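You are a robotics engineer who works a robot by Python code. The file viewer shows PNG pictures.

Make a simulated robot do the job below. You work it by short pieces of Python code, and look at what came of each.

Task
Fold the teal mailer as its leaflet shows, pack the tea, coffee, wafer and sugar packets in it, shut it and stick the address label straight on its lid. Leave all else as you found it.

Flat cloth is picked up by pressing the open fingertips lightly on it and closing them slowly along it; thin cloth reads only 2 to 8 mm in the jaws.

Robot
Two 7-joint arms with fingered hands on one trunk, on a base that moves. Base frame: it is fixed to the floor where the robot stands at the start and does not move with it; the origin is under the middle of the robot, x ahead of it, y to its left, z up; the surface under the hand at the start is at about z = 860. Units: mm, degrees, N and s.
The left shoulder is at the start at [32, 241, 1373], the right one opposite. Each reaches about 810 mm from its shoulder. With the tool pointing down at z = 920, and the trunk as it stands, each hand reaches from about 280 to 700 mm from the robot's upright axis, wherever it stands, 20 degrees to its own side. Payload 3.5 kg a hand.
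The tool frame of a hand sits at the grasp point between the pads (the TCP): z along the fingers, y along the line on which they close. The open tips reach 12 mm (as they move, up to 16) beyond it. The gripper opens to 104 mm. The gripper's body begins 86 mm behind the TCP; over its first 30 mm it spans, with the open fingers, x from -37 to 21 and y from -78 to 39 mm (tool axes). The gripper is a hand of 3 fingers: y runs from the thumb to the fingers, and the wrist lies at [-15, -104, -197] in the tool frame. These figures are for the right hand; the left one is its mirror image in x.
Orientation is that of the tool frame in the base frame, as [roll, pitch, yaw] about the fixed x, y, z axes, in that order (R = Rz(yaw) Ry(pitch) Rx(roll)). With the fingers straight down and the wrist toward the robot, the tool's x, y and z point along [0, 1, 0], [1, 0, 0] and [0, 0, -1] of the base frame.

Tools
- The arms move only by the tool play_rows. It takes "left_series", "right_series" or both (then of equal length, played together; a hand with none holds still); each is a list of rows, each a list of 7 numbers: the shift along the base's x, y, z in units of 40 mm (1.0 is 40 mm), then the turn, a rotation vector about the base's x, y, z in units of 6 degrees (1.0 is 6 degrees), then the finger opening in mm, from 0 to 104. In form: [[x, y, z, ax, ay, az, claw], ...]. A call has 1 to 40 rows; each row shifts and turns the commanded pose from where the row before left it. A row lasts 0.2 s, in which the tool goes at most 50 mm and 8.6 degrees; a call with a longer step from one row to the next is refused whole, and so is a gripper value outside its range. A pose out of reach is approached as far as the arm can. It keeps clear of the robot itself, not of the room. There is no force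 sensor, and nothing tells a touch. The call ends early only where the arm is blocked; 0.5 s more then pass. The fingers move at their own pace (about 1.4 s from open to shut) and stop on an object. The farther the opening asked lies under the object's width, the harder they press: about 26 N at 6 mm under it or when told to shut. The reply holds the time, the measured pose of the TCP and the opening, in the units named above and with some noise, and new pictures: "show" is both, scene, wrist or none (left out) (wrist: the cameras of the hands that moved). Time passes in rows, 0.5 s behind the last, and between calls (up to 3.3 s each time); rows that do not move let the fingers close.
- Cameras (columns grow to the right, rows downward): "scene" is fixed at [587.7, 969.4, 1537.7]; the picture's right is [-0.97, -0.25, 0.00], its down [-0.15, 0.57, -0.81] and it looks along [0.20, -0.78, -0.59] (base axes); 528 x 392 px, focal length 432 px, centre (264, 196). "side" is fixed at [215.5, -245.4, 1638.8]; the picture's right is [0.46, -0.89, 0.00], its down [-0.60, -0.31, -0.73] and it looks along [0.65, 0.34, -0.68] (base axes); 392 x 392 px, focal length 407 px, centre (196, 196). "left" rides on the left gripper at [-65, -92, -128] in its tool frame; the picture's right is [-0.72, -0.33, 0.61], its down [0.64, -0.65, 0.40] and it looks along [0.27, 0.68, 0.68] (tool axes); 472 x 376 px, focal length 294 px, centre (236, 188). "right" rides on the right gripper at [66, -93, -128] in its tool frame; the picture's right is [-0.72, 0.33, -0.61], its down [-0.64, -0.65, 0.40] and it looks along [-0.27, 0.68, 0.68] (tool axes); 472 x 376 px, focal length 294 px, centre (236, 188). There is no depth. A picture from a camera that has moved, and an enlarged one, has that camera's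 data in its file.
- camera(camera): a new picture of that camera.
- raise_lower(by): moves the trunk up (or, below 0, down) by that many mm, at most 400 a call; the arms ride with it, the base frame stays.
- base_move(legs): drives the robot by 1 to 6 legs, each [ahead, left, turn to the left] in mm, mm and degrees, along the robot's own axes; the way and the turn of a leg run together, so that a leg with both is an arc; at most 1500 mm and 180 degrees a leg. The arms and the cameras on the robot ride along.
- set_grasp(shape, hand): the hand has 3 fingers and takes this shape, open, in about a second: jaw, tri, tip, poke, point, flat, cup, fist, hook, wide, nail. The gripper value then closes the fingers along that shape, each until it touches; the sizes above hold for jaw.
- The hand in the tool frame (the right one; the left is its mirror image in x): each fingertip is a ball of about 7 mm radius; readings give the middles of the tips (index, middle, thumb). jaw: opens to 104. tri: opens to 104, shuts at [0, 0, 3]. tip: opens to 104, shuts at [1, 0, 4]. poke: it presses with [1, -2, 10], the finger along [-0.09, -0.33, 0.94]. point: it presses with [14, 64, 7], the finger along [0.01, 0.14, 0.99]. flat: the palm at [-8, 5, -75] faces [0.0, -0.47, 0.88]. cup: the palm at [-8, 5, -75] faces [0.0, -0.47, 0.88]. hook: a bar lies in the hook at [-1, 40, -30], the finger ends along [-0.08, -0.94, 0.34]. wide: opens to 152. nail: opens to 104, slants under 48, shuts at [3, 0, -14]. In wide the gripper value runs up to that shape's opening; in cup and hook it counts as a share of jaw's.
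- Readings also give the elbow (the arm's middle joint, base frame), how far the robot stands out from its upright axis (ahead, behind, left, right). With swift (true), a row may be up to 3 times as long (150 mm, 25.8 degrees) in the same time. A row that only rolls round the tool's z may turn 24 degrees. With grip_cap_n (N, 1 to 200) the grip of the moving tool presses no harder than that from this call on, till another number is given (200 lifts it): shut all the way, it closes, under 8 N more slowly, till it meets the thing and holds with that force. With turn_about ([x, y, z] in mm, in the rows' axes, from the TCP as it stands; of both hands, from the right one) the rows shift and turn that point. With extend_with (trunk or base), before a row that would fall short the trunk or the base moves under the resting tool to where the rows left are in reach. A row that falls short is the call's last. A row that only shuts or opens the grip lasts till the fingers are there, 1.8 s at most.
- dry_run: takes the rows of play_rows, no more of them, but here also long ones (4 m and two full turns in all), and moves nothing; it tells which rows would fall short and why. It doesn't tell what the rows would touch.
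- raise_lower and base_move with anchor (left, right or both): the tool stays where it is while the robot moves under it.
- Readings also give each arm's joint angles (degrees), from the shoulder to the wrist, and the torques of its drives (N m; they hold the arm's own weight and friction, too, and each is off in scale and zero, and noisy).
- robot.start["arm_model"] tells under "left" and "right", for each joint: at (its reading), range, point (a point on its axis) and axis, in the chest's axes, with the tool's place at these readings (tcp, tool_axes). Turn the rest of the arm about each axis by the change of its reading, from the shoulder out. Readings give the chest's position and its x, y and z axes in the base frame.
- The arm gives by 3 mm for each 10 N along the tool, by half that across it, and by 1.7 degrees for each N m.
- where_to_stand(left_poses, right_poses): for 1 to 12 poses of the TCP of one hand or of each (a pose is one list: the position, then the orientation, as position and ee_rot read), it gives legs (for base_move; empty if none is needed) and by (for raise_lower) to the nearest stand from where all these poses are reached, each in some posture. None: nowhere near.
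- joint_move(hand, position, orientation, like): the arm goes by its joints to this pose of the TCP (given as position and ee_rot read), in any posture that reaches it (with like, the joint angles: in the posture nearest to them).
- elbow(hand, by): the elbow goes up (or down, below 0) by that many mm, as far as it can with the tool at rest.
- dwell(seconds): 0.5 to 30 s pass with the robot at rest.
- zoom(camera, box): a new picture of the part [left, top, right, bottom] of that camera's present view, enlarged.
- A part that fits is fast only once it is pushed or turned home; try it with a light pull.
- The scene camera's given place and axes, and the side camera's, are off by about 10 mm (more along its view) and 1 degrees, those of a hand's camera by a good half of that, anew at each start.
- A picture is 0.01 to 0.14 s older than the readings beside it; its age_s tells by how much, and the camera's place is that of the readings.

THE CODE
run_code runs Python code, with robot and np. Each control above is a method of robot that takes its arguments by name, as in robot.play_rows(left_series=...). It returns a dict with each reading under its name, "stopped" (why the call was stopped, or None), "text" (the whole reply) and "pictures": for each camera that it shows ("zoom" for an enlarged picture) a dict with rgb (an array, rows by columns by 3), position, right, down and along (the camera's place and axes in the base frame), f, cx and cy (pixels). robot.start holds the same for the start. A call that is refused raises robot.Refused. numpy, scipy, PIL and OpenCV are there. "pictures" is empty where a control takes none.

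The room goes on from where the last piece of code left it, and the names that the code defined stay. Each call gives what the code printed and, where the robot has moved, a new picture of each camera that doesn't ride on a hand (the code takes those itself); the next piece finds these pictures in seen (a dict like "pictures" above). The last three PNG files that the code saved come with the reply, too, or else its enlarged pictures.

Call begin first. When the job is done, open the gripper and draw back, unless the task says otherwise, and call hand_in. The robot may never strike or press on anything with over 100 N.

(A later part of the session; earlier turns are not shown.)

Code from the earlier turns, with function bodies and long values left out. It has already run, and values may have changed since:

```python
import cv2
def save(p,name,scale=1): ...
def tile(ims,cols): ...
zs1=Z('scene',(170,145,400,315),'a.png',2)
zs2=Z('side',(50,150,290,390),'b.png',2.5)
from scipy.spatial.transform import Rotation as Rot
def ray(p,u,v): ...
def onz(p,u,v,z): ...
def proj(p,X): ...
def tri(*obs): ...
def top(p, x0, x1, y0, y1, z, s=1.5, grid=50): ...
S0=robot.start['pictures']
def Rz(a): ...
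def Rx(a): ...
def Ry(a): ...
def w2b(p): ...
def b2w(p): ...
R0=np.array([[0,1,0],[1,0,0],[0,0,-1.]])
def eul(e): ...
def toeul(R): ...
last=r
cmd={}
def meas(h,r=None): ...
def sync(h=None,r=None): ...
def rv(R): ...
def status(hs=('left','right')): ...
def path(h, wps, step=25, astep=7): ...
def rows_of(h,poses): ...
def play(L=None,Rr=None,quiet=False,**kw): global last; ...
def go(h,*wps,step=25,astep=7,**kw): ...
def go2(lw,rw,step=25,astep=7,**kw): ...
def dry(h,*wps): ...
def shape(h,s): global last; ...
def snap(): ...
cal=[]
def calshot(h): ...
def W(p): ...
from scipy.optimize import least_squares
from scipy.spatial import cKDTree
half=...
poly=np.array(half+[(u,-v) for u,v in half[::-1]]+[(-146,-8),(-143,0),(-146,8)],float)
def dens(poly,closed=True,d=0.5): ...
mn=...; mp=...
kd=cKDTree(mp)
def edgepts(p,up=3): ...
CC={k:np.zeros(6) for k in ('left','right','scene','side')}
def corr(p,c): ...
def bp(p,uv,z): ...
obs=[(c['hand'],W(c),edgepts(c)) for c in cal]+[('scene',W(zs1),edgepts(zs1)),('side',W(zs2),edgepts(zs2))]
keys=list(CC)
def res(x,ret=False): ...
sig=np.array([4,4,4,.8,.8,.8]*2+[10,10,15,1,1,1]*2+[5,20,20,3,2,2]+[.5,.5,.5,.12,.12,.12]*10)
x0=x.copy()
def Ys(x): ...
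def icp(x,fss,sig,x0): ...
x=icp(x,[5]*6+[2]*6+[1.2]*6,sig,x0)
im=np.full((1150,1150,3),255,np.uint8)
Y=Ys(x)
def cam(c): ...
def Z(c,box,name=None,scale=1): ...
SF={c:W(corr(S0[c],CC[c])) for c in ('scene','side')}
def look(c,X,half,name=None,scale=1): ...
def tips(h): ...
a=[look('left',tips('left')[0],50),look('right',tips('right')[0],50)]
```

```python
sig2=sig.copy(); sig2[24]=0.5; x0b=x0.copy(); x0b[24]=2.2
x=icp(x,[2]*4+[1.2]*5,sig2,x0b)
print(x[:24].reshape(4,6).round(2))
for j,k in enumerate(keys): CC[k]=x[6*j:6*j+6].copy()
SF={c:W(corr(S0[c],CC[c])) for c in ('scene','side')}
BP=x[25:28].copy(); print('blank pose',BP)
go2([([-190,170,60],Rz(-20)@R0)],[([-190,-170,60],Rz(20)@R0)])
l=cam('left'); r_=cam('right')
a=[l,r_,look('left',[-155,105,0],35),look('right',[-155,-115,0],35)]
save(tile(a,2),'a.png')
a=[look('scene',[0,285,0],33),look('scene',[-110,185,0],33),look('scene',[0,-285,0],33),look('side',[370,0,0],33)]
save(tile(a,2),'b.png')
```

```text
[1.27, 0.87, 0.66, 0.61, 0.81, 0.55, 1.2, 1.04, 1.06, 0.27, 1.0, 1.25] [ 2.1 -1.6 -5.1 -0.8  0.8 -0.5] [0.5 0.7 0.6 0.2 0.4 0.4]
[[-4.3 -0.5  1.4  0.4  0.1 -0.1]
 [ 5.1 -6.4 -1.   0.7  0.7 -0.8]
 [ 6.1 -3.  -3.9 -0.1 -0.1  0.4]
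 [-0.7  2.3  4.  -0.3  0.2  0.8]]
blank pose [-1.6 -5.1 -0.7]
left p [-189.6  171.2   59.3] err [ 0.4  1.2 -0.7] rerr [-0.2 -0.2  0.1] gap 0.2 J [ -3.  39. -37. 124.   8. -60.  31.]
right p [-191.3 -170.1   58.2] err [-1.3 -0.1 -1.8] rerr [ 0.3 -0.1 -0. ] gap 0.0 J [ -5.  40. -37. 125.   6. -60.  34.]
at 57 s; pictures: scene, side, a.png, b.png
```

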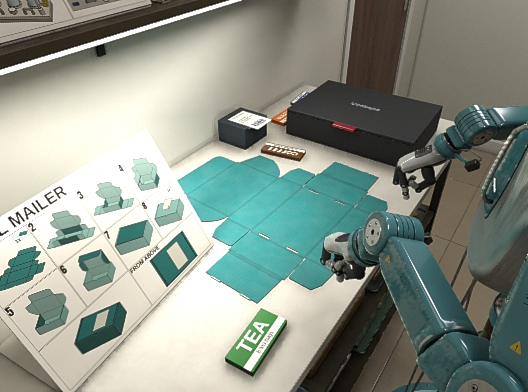

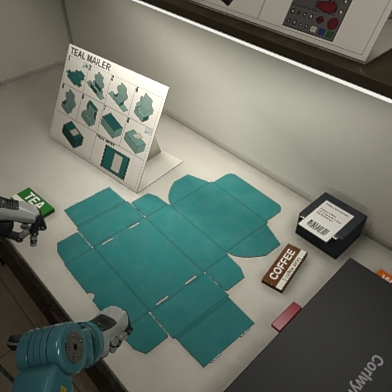

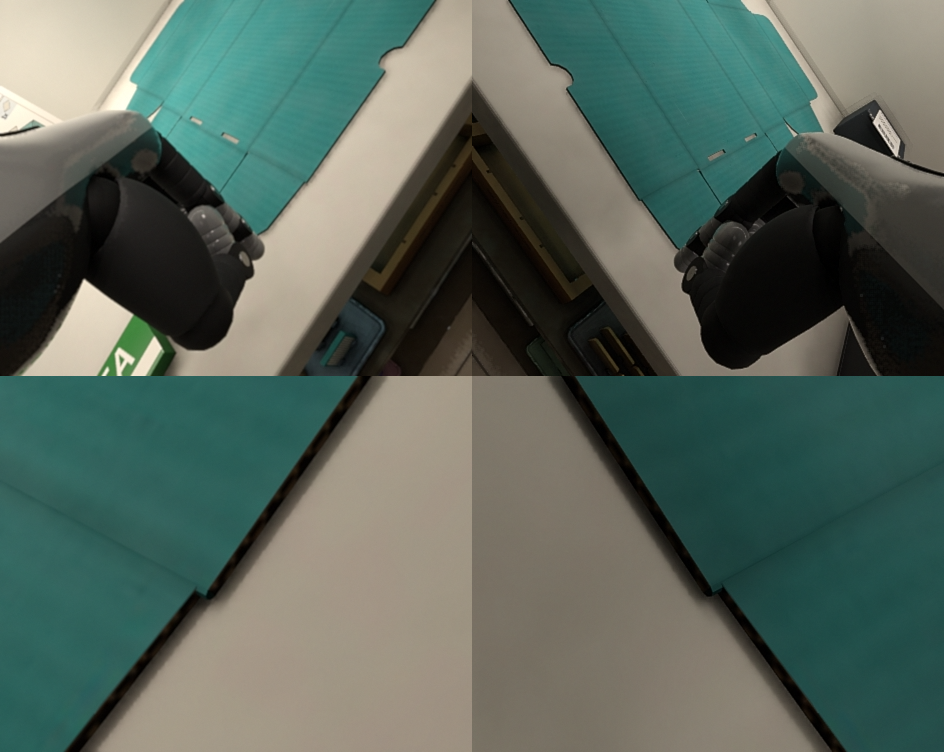

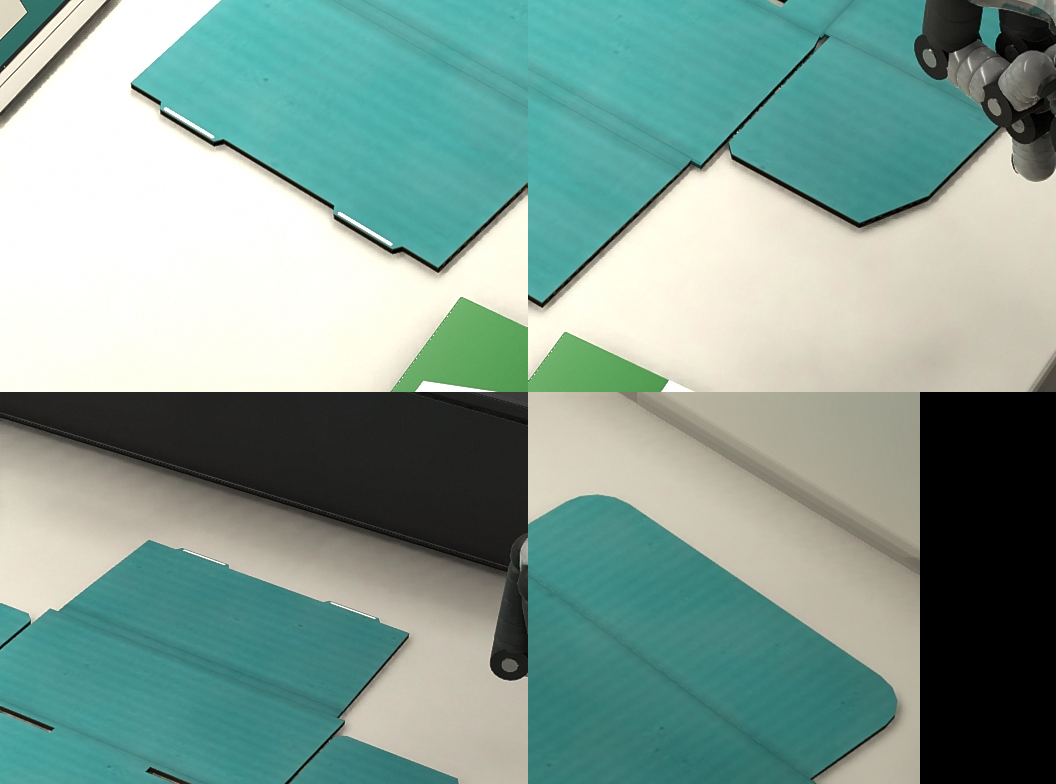

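```python
go2([([-40,100,160],Rz(20)@Rx(30)@R0)],[([-120,-220,160],Rz(20)@R0)])
shape('left','nail')
def sideview(p,h,s=6,ymin=-70,ymax=70,zmin=-90,zmax=20):
    P,R=meas(h); ys=np.arange(ymax,ymin,-1/s); zs=np.arange(zmin,zmax,1/s)
    Zg,Yg=np.meshgrid(zs,ys,indexing='ij'); X=P+Yg[...,None]*R[:,1]+Zg[...,None]*R[:,2]
    uv=proj(p,X).astype(np.float32); im=cv2.remap(np.ascontiguousarray(p['rgb']),uv[...,0]-.5,uv[...,1]-.5,cv2.INTER_CUBIC); ov=im.copy()
    for y in range(ymin,ymax,10): c=int((ymax-y)*s); cv2.line(ov,(c,0),(c,im.shape[0]),(255,0,0),1); cv2.putText(im,str(y),(c+2,12),0,0.4,(255,255,0),1)
    for z in range(zmin,zmax,10): c=int((z-zmin)*s); cv2.line(ov,(0,c),(im.shape[1],c),(255,0,0),1); cv2.putText(im,str(z),(2,c-2),0,0.4,(255,255,0),1)
    im=cv2.addWeighted(im,.7,ov,.3,0)
    for t in last[h+'_fingertips']: cv2.circle(im,(int((ymax-t[1])*s),int((t[2]-zmin)*s)),7*s,(255,255,0),1)
    return im
a=[]
for g in (70,46,20,3):
    go('left',(None,None,g,1),(None,None,g,3),quiet=True); print(g,last['left_fingertips'])
    a.append(sideview(look('scene',cmd['left'][0]+cmd['left'][1]@[0,0,-30],33),'left'))
save(tile(a,2),'a.png')
```

```text
left p [-40.2  98.6 162.1] err [-0.2 -1.4  2.1] rerr [ 0.3 -0.2 -0.2] gap 0.2 J [  38.   -6.  -49.   79.  -25. -112.   44.]
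right p [-121.4 -219.9  162.8] err [-1.4  0.1  2.8] rerr [ 0.2 -0.2 -0.2] gap 0.0 J [ 10.  50. -27. 130.  31. -71.  29.]
left nail [[-0.8, 55.0, 4.0], [9.4, -2.4, -47.6], [-1.7, -57.0, 2.1]] 94.6
70 [[0.4, 41.9, 2.4], [9.4, -2.4, -47.6], [0.5, -42.9, 2.0]]
46 [[-1.8, 30.4, -14.6], [8.7, -4.4, -47.2], [-1.2, -30.4, -15.9]]
20 [[-3.3, 16.7, -12.3], [8.7, -4.4, -47.2], [-3.0, -18.1, -14.5]]
3 [[-3.1, 8.4, -13.8], [8.7, -4.4, -47.2], [-2.9, -8.5, -15.6]]
at 67 s; pictures: scene, side, a.png
```

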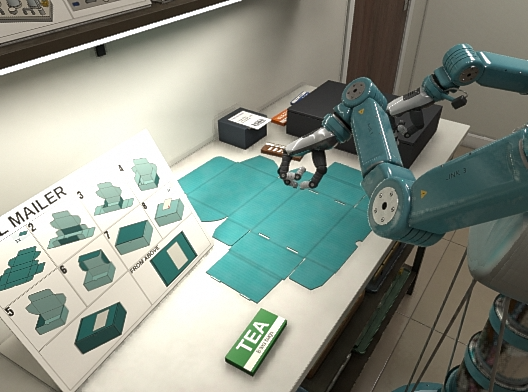

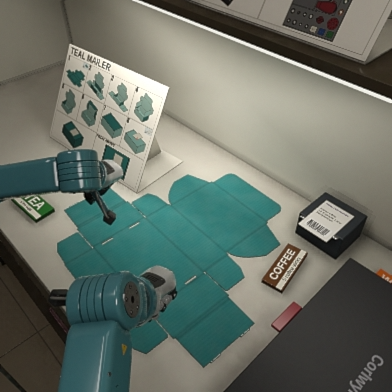

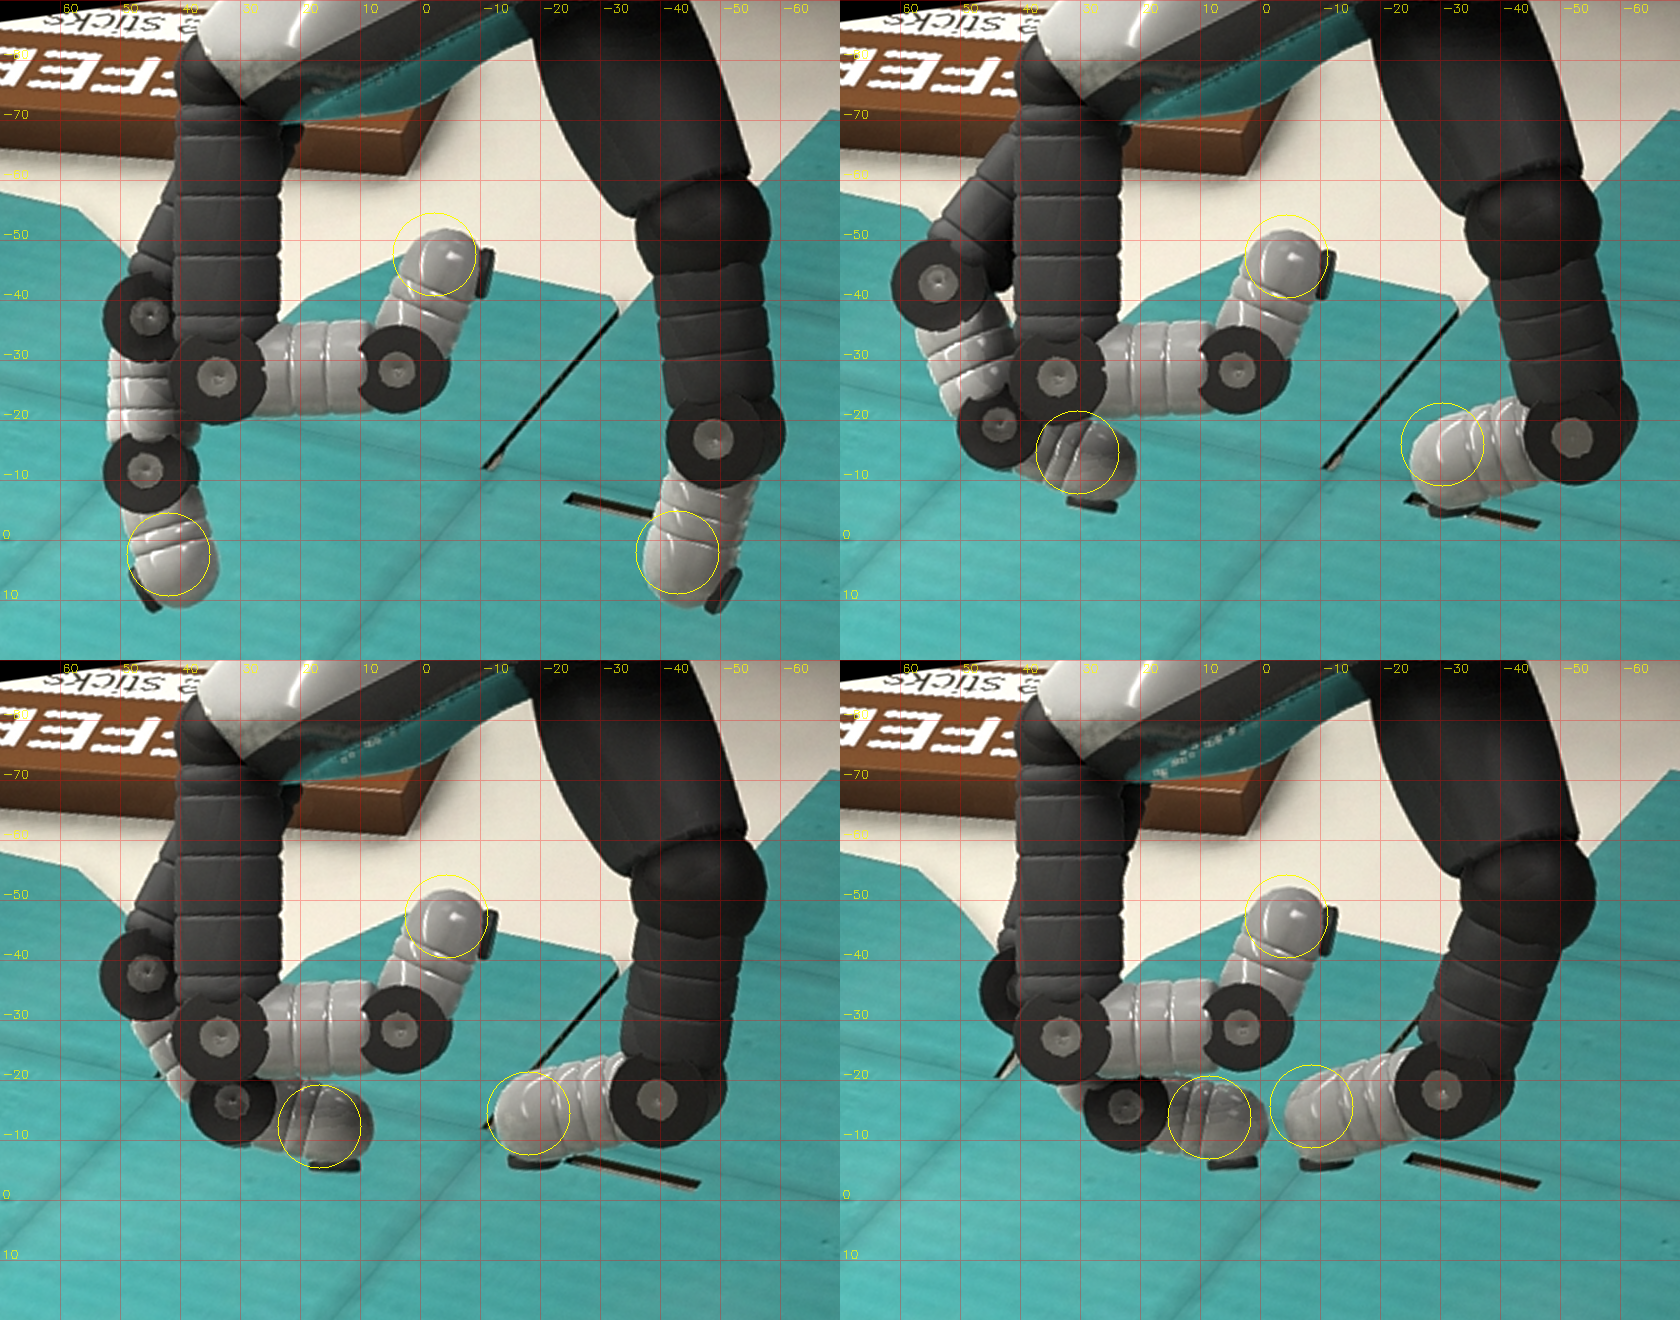

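```python
TH=3.0
box=dict(u=-1.6,v=-5.1,a=-0.75)
def BR(): return Rz(box['a'])
def B(p): return np.asarray(p,float)@BR().T+[box['u'],box['v'],0]
def iB(p): return (np.asarray(p,float)-[box['u'],box['v'],0])@BR()
def mir(P): return [(u,-v) for u,v in P]
HU=77.5; HS=117.5; HE=114.5; HT=197.5; HI=205.; HL=157.; HK=305.; HW=106.5
PAN={'floor':(None,None,None,[(-HU,-HS),(-HU,HS),(HU,HS),(HU,-HS)]),
'front':('floor',(-HU,0),(0,1),[(-HU,-HE),(-155,-HE),(-155,-11),(-147,-8),(-144,0),(-147,8),(-155,11),(-155,HE),(-HU,HE)]),
'back':('floor',(HU,0),(0,-1),[(HU,-HE),(HL,-HE),(HL,HE),(HU,HE)]),
'lid':('back',(HL,0),(0,-1),[(HL,-HW),(HK,-HW),(HK,HW),(HL,HW)]),
'tuck':('lid',(HK,0),(0,-1),[(HK,-101.5),(358,-101.5),(368,-99),(375,-92),(378,-82),(378,82),(375,92),(368,99),(358,101.5),(HK,101.5)])}
for s,n in ((1,'L'),(-1,'R')):
    m=(lambda P:P) if s==1 else mir
    PAN['fe'+n]=('front',(0,s*HE),(s,0),m([(-79.5,HE),(-153,HE),(-150,164),(-137,187),(-83.5,187),(-79.5,183)]))
    PAN['be'+n]=('back',(0,s*HE),(s,0),m([(79.5,HE),(153,HE),(150,164),(137,187),(83.5,187),(79.5,183)]))
    PAN['side'+n]=('floor',(0,s*HS),(s,0),m([(-77.5,HS),(-77.5,HT),(77.5,HT),(77.5,HS)]))
    PAN['spine'+n]=('side'+n,(0,s*HT),(s,0),m([(-74,HT),(-74,HI),(74,HI),(74,HT)]))
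    PAN['in'+n]=('spine'+n,(0,s*HI),(s,0),m([(-74,HI),(-70.5,281),(-54,281),(-53,284),(-28,284),(-27,281),(27,281),(28,284),(53,284),(54,281),(70.5,281),(74,HI)]))
    PAN['wing'+n]=('lid',(0,s*HW),(s,0),m([(160,HW),(162,120),(169,134),(183,151),(203,166),(224,176.5),(274,176.5),(298,HW)]))
ang={k:0. for k in PAN}
def ptf(k,A=None,bx=None):
    A=A or ang; bx=bx or box
    par,o,ax,_=PAN[k]
    if par is None:
        return Rz(bx['a'])@Rx(bx.get('rx',0))@Ry(bx.get('ry',0)),np.array([bx['u'],bx['v'],bx.get('z',0.)])
    R,t=ptf(par,A,bx); o=np.array([*o,TH/2]); Q=Rot.from_rotvec(np.array([*ax,0])*A[k],degrees=True).as_matrix()
    return R@Q,R@(o-Q@o)+t
def pp(k,u,v,h=0,**A):
    R,t=ptf(k,{**ang,**A}); return R@np.array([u,v,TH/2+h])+t
def overlay(p,scale=2,A=None,col=(255,255,0),only=None):
    im=cv2.resize(p['rgb'],None,fx=scale,fy=scale,interpolation=cv2.INTER_CUBIC); ov=im.copy()
    for k in PAN:
        if only and k not in only: continue
        R,t=ptf(k,A); P=np.array([(u,v,TH/2) for u,v in PAN[k][3]])@R.T+t
        if ((P-p['position'])@p['along']).min()<10: continue
        cv2.polylines(ov,[(proj(p,P)*scale*16-8).astype(np.int32)],True,col,1,cv2.LINE_AA,4)
    return cv2.addWeighted(im,.4,ov,.6,0)
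def views(name='a.png',c=(0,30,40),hs=95,ov=True,sc=1.5):
    a=[look('scene',B(c),hs),look('side',B(c),hs*1.15),cam('left'),cam('right')]
    save(tile([overlay(p,sc) if ov else cv2.resize(p['rgb'],None,fx=sc,fy=sc,interpolation=cv2.INTER_CUBIC) for p in a],2),name); return a
def at(P,R,t): return np.asarray(P,float)-R@np.asarray(t,float)   # TCP such that tool point t is at P
go('left',([0,150,120],Rz(-60)@R0,46))
shape('left','jaw'); shape('right','nail')
RL=BR()@Rz(-90)@R0
go2([(B([15,130,60]),RL,104),(B([15,130,20]),RL)],[(B([-145,-50,60]),BR()@R0,46),(None,None,46,3)])
print(last['left_joint torques'])
go('left',(B([15,130,9]),RL),step=4); print(last['left_joint torques'],tips('left'))
RN=BR()@Ry(-3)@R0
TN=np.array([1.5,-30.5,-15.5])
go('right',(at(B([-172,-50,14]),RN,TN),RN),step=10); print(tips('right'),last['right_joint torques'])
v_=views()
```

```text
left p [ -0.7 148.9 121.4] err [-0.7 -1.1  1.4] rerr [-0.2  0.1  0.1] gap 45.5 J [ 39.  25. -38.  79.  62. -67. -37.]
left jaw [[-6.2, 55.8, 4.6], [11.1, 52.6, 3.5], [-1.2, -56.6, 1.9]] 92.1
right nail [[-0.3, 55.4, 3.4], [-9.7, -3.8, -46.5], [0.5, -56.3, 1.7]] 94.5
left p [ 14.4 124.5  40.4] err [-0.7 -0.1 20.4] rerr [-0.3  0.   0. ] gap 97.3 J [  59.    2.  -40.   11.   77.  -69. -102.]
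right p [-145.8  -73.9   73.2] err [  1.5 -20.7  13.2] rerr [-0.1  0.1  2.8] gap 56.7 J [  8.  17. -47. 115. -12. -82.  49.]
[13.98, 0.27, 0.64, 3.43, 0.5, 0.03, 0.13]
left p [ 12.4 125.2  36.9] err [-2.7  0.5 27.9] rerr [-0.3  0.   0. ] gap 97.3 J [  59.    2.  -40.   11.   77.  -69. -102.]
[14.22, 1.27, 1.03, 3.05, 0.55, 0.04, 0.16] [[  5.8  66.8  34.3]
 [ 22.3  66.3  33.4]
 [ 12.2 184.1  34.5]]
right p [-141.4  -73.6   12.9] err [  1.6 -18.8  12.8] rerr [-0.1 -0.1  2.6] gap 45.5 J [  5.  16. -49. 103. -19. -68.  55.]
[[-112.4  -72.    28.9]
 [-147.3  -82.6   60.5]
 [-172.8  -74.1   25.6]] [6.07, -0.75, 1.14, 6.23, -0.45, 0.43, 0.17]
at 80 s; pictures: scene, side, a.png
```

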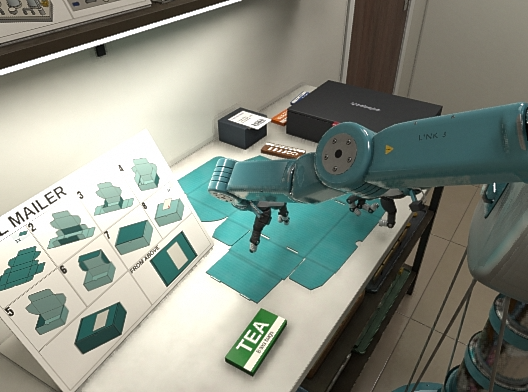

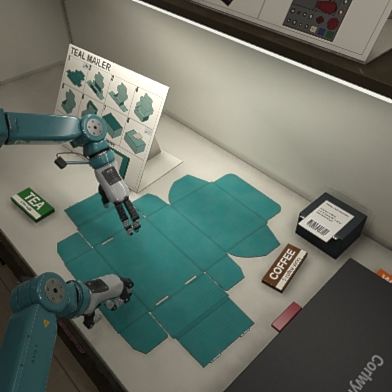

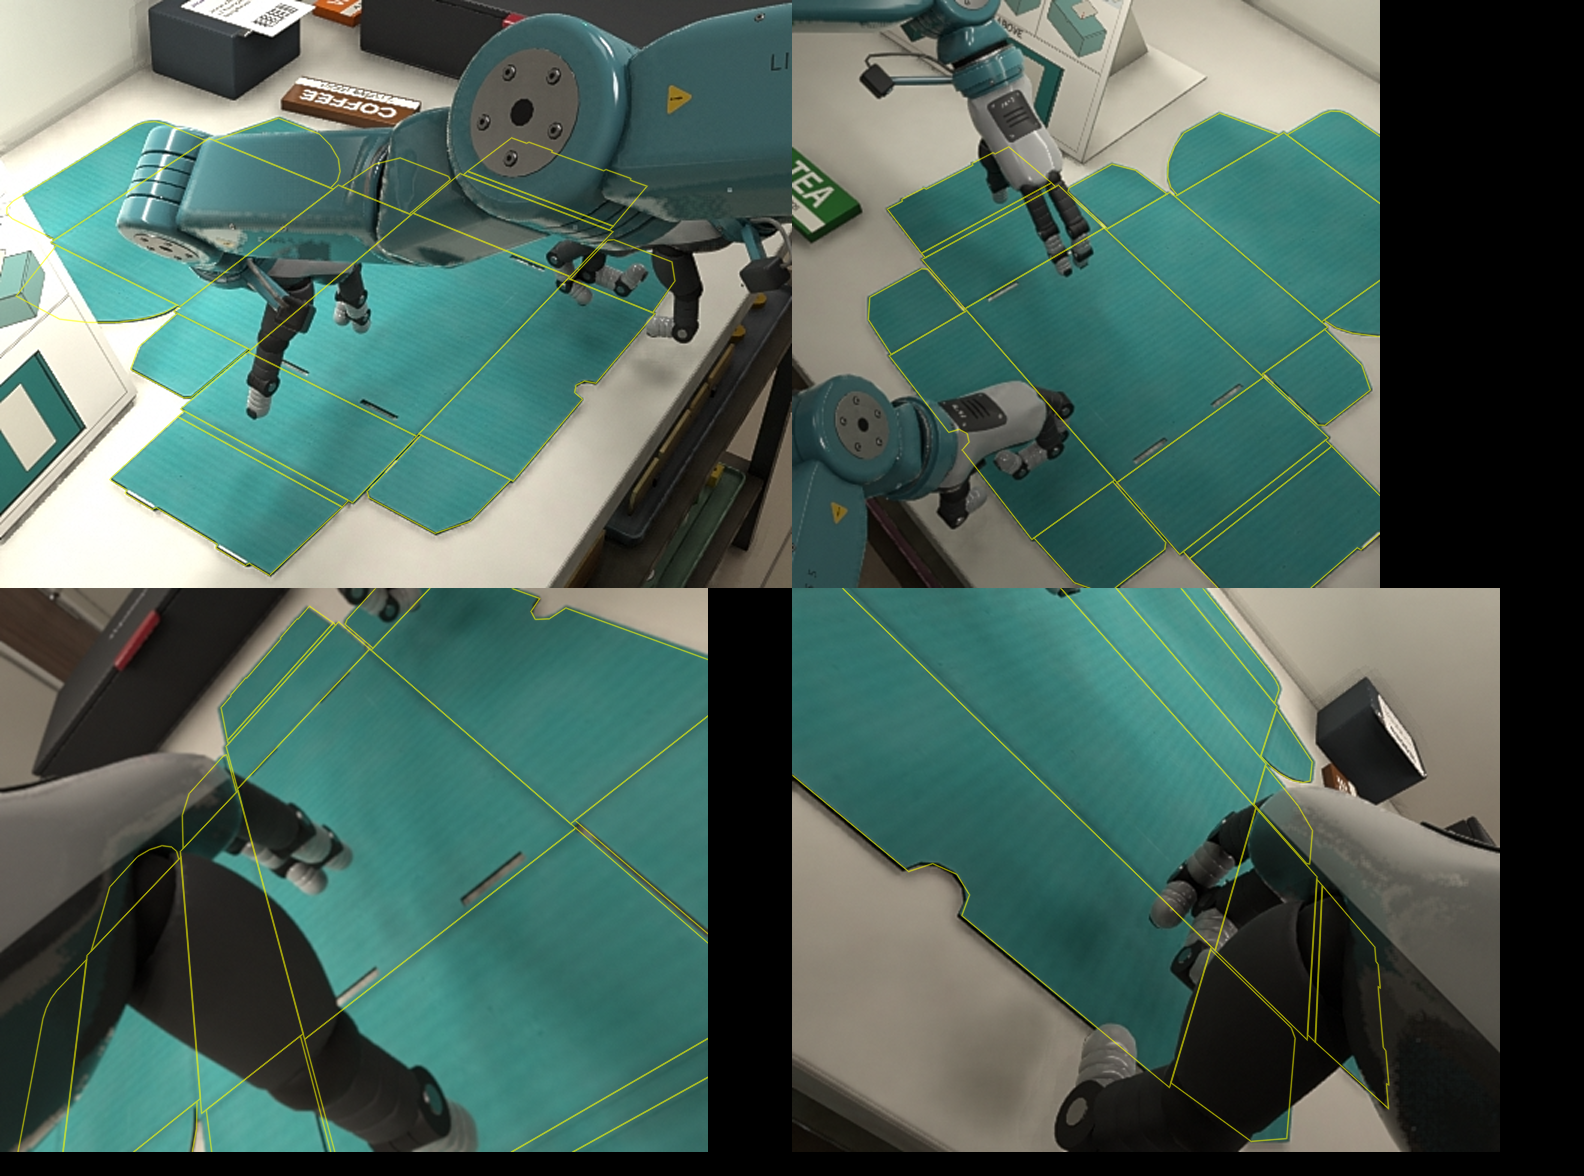

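```python
sync(); cmd['right'][2]=46
def play(L=None,Rr=None,quiet=False,tol=None,**kw):
    global last
    P={h:list(x) for h,x in (('left',L),('right',Rr)) if x}
    n=max(len(x) for x in P.values())
    for h in P: P[h]+= [P[h][-1]]*(n-len(P[h]))
    for i in range(0,n,40):
        a={h+'_series':rows_of(h,P[h][i:i+40]) for h in P}
        last=robot.play_rows(**a,**kw)
        for h in P: cmd[h]=list(P[h][min(i+40,n)-1])
        extra=[l for l in last['text'].split('\n') if not l.startswith(('time','left_','right_','left joints','right joints','trunk travel','robot x','stands out','chest'))]
        if extra: print('NOTE',extra)
        bad=any(np.linalg.norm(meas(h)[0]-cmd[h][0])>(tol or 12) for h in P)
        if last.get('stopped') or bad or any('short' in l for l in extra):
            status(P.keys())
            for h in P: sync(h)
            raise RuntimeError('stopped: '+str(last['stopped']))
    if not quiet: status(P.keys())
    return last
go2([(cmd['left'][0]+[-40,0,130],Rz(-60)@R0)],[(cmd['right'][0]+[0,-30,160],R0)])
last=robot.raise_lower(by=-90); sync(); print(last['text'])
print(b2w(last['chest position']))
```

```text
left p [-28.2 126.  166.2] err [-0.9  0.8 -0.9] rerr [ 0.1 -0.1  0.2] gap 97.3 J [ 38.  26. -37.  93.  58. -73. -25.]
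right p [-141.9 -103.1  172.8] err [-0.5  0.5 -0.1] rerr [-0.1 -0.1  0.1] gap 45.4 J [  13.   17.  -41.  131.   -5. -101.   44.]
time: 86.7
left_position: [723.9, 266.1, 937.5]
left_ee_rot: [-179.9, -0.1, 8.4]
left_finger_gap: 97.3
left_shape: jaw
left_fingertips: [[-5.9, 58.4, 2.9], [10.6, 58.7, 3.8], [-0.9, -58.9, 2.1]]
left_joint angles: [40.1, 29.5, -39.5, 96.7, 58.7, -71.9, -22.1]
left_joint torques: [10.06, 2.88, 4.14, 3.22, 0.24, 0.78, 0.07]
left_elbow: [568.7, 598.1, 1075.2]
right_position: [534.6, 94.2, 943.6]
right_ee_rot: [-180.0, 0.1, 68.3]
right_finger_gap: 45.4
right_shape: nail
right_fingertips: [[0.6, 29.8, -14.4], [-8.9, -3.6, -47.8], [0.4, -30.7, -14.4]]
right_joint angles: [4.9, 6.0, -31.6, 133.4, -14.5, -99.2, 28.0]
right_joint torques: [5.72, -1.61, 0.07, 4.97, -0.25, 0.55, 0.15]
right_elbow: [209.6, 58.7, 978.8]
trunk travel left (down, up): [-377.0, 377.0]
robot x, y, heading: [229.4, 329.2, -20.3]
stands out: [539.0, 240.0, 449.0, 327.0]
chest position: [254.5, 317.2, 1283.5]
chest axes: [[0.9342, -0.3491, -0.0732], [0.3501, 0.9367, 0.0001], [0.0686, -0.0257, 0.9973]]
[-482.7   -2.2  423.5]
at 87 s; pictures: scene, side
```

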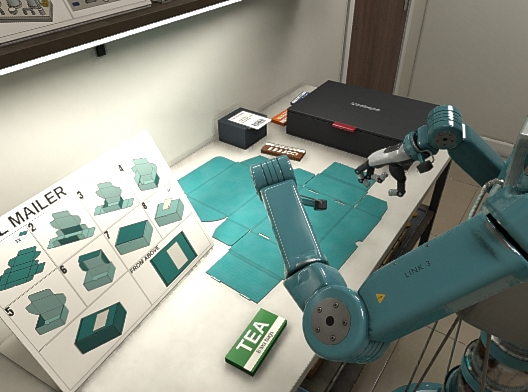

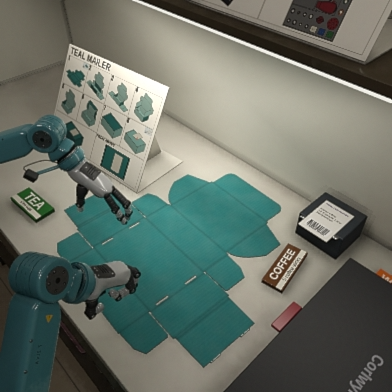

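```python
RL=BR()@Rz(-80)@R0
go('left',(B([15,130,50]),RL,104),(B([15,130,20]),RL)); print(last['left_joint torques'])
go('left',(B([15,130,9]),RL),step=4); print(last['left_joint torques'],tips('left'))
TN=np.array([0.5,-30.6,-14.5])
go('right',(at(B([-170,-60,40]),RN,TN),RN),(at(B([-170,-60,16]),RN,TN),RN)); print(tips('right'),last['right_joint torques'])
for z in (12,10,8,6.5):
    go('right',(at(B([-170,-60,z]),RN,TN),RN),quiet=True); print(z,iB(tips('right')[[0,2]]).ravel(),last['right_fingertips'],last['right_joint torques'])
a=[look('right',tips('right')[2]+[8,0,-5],50),look('scene',tips('right')[2]+[20,0,10],33)]
save(tile(a,2),'a.png',1.5)
```

```text
left p [ 17.8 124.3  18.5] err [ 2.7 -0.4 -1.5] rerr [ 0.1  0.3 -0.1] gap 97.3 J [ 50.  19. -43.  62.  73. -72. -62.]
[12.36, 2.49, 3.27, 3.96, 0.51, 0.51, 0.19]
left p [ 18.9 123.3  13.3] err [ 3.8 -1.4  4.3] rerr [-0.8 -0.2 -0.1] gap 96.8 J [ 49.  19. -42.  61.  74. -71. -64.]
[8.52, 2.38, 1.19, 1.3, -0.43, 0.41, 0.06] [[ 22.4  64.7  11.2]
 [ 38.5  66.3  11.6]
 [  8.6 181.3  10.4]]
right p [-143.8  -63.2    3.2] err [-2.7  0.6  0.1] rerr [-0.  -0.2  0.1] gap 45.4 J [  6.  12. -46. 119. -21. -84.  48.]
[[-114.8  -62.9   19.2]
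 [-150.2  -72.1   50.7]
 [-175.3  -62.5   15.9]] [5.25, -1.63, 0.84, 6.33, -0.3, 0.44, 0.03]
12 [-113.1  -59.    15.  -173.6  -59.3   11.7] [[0.6, 29.8, -14.4], [-8.9, -3.6, -47.8], [0.4, -30.7, -14.4]] [5.95, -2.07, 0.68, 6.08, -0.37, 0.42, 0.05]
10 [-112.6  -57.9   13.1 -173.   -58.2    9.8] [[0.6, 29.8, -14.4], [-8.9, -3.6, -47.8], [0.4, -30.7, -14.4]] [5.32, -1.73, 0.58, 5.81, -0.44, 0.48, 0.16]
8 [-112.1  -59.5   11.4 -172.1  -60.3    7.9] [[1.0, 29.4, -14.4], [-8.9, -3.6, -47.8], [0.4, -30.7, -14.4]] [4.93, -1.42, 0.55, 5.05, -0.27, 0.29, 0.07]
6.5 [-110.7  -59.4   11.6 -172.2  -60.3    7.8] [[1.2, 30.9, -14.8], [-8.9, -3.6, -47.8], [0.4, -30.7, -14.4]] [5.57, -2.16, 0.64, 4.9, -0.21, 0.19, 0.01]
at 97 s; pictures: scene, side, a.png
```

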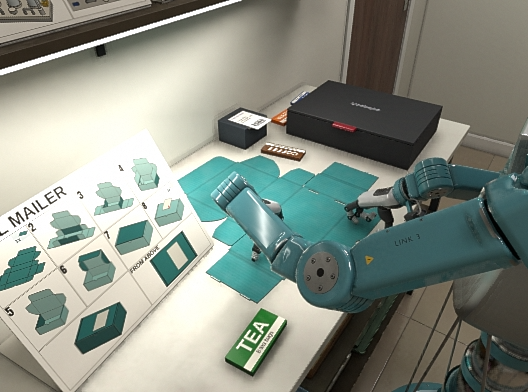

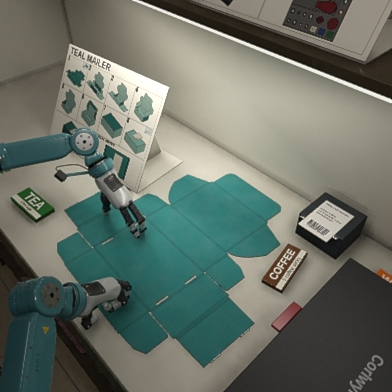

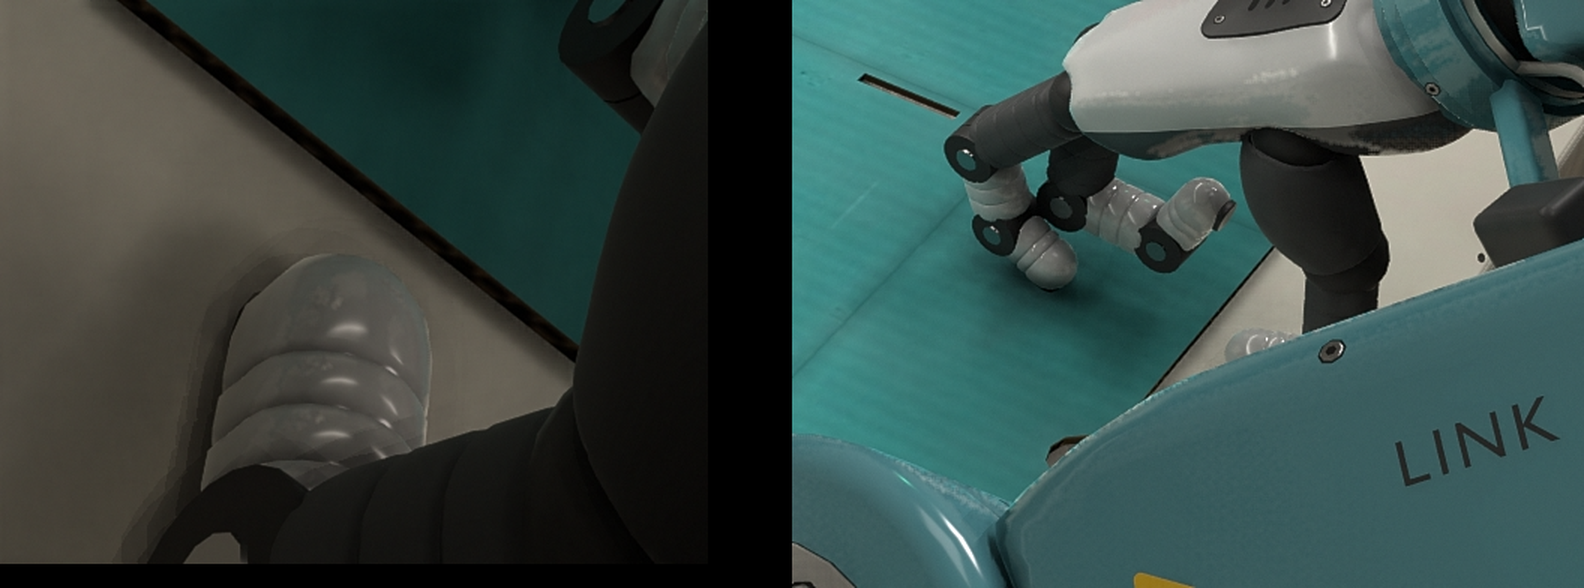

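```python
RN=BR()@Ry(-7)@R0
ims=[]
for u in (-166,-161,-158,-155,-152):
    go('right',(at(B([u,-60,6.8]),RN,TN),RN,46,2),quiet=True); print(u,iB(tips('right')[[0,2]]).ravel(),last['right_fingertips'][2],last['right_joint torques'])
    ims.append(look('right',tips('right')[2]+[8,0,-5],50))
ims.append(look('scene',B([-150,-20,0]),33))
save(tile(ims,3),'a.png',1.1)
```

```text
-166 [-106.9  -59.7   15.6 -168.   -60.5    7.8] [0.4, -30.7, -14.4] [4.72, -1.05, 0.61, 5.09, -0.49, 0.44, 0.16]
-161 [-102.3  -59.6   16.4 -163.4  -60.6    8.7] [0.4, -30.7, -14.4] [5.36, -1.48, 0.9, 4.24, -0.25, 0.2, -0.01]
-158 [ -99.1  -60.7   15.7 -160.2  -61.6    7.8] [0.4, -30.7, -14.4] [5.83, -2.13, 0.84, 4.97, -0.4, 0.43, 0.1]
-155 [ -97.9  -59.1   16.  -159.6  -60.     8.2] [0.5, -31.3, -14.4] [7.05, -2.0, 0.87, 4.07, -0.63, 0.64, 0.12]
-152 [ -93.9  -59.6   15.6 -156.5  -60.4    8.9] [0.7, -32.1, -15.5] [6.93, -1.59, 1.12, 5.22, -0.64, 0.89, 0.26]
at 101 s; pictures: scene, side, a.png
```

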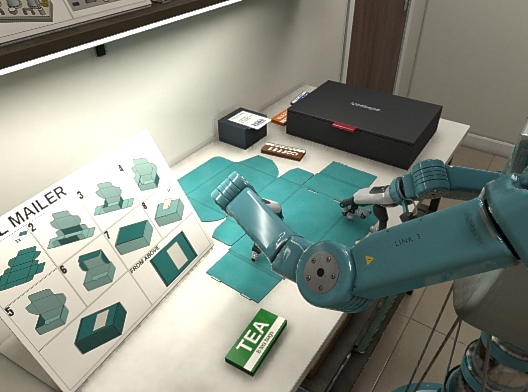

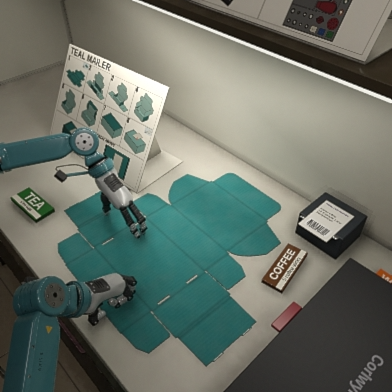

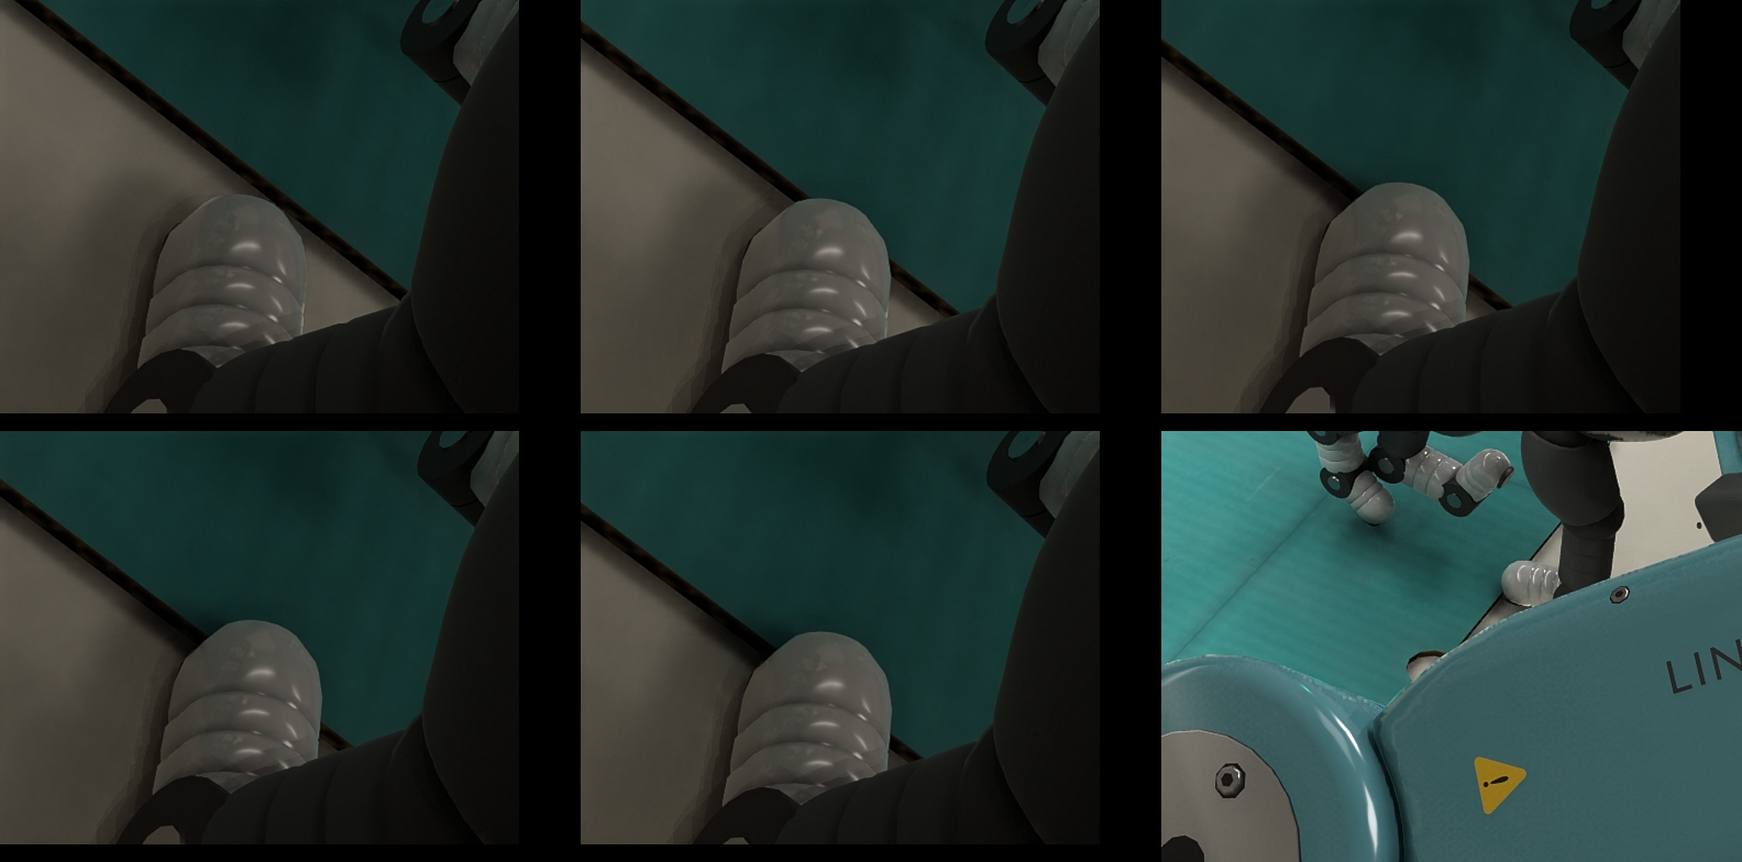

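```python
ims=[]
for u,z in ((-152,10),(-152,14),(-151,20)):
    go('right',(at(B([u,-60,z]),RN,TN),RN,46,2),quiet=True); print(u,z,iB(tips('right')[[0,2]]).ravel(),last['right_fingertips'][2],last['right_joint torques'])
    ims.append(look('right',tips('right')[2]+[8,0,-5],70))
ims.append(look('scene',B([-150,-20,0]),33))
save(tile(ims,2),'a.png',1.3)
v_=views('b.png')
```

```text
-152 10 [ -93.5  -60.8   17.7 -156.2  -61.6   10.9] [0.7, -32.1, -15.5] [8.13, -3.01, 1.17, 6.67, -0.81, 0.88, 0.22]
-152 14 [ -92.3  -60.4   21.5 -153.5  -60.5   14.8] [1.2, -30.7, -15.7] [8.4, -2.81, 1.28, 6.87, -0.72, 0.77, 0.16]
-151 20 [ -91.4  -58.4   27.9 -153.1  -60.    20.4] [-0.3, -31.3, -14.9] [6.79, -2.7, 0.7, 5.71, -0.37, 0.37, 0.06]
at 111 s; pictures: scene, side, a.png, b.png
```

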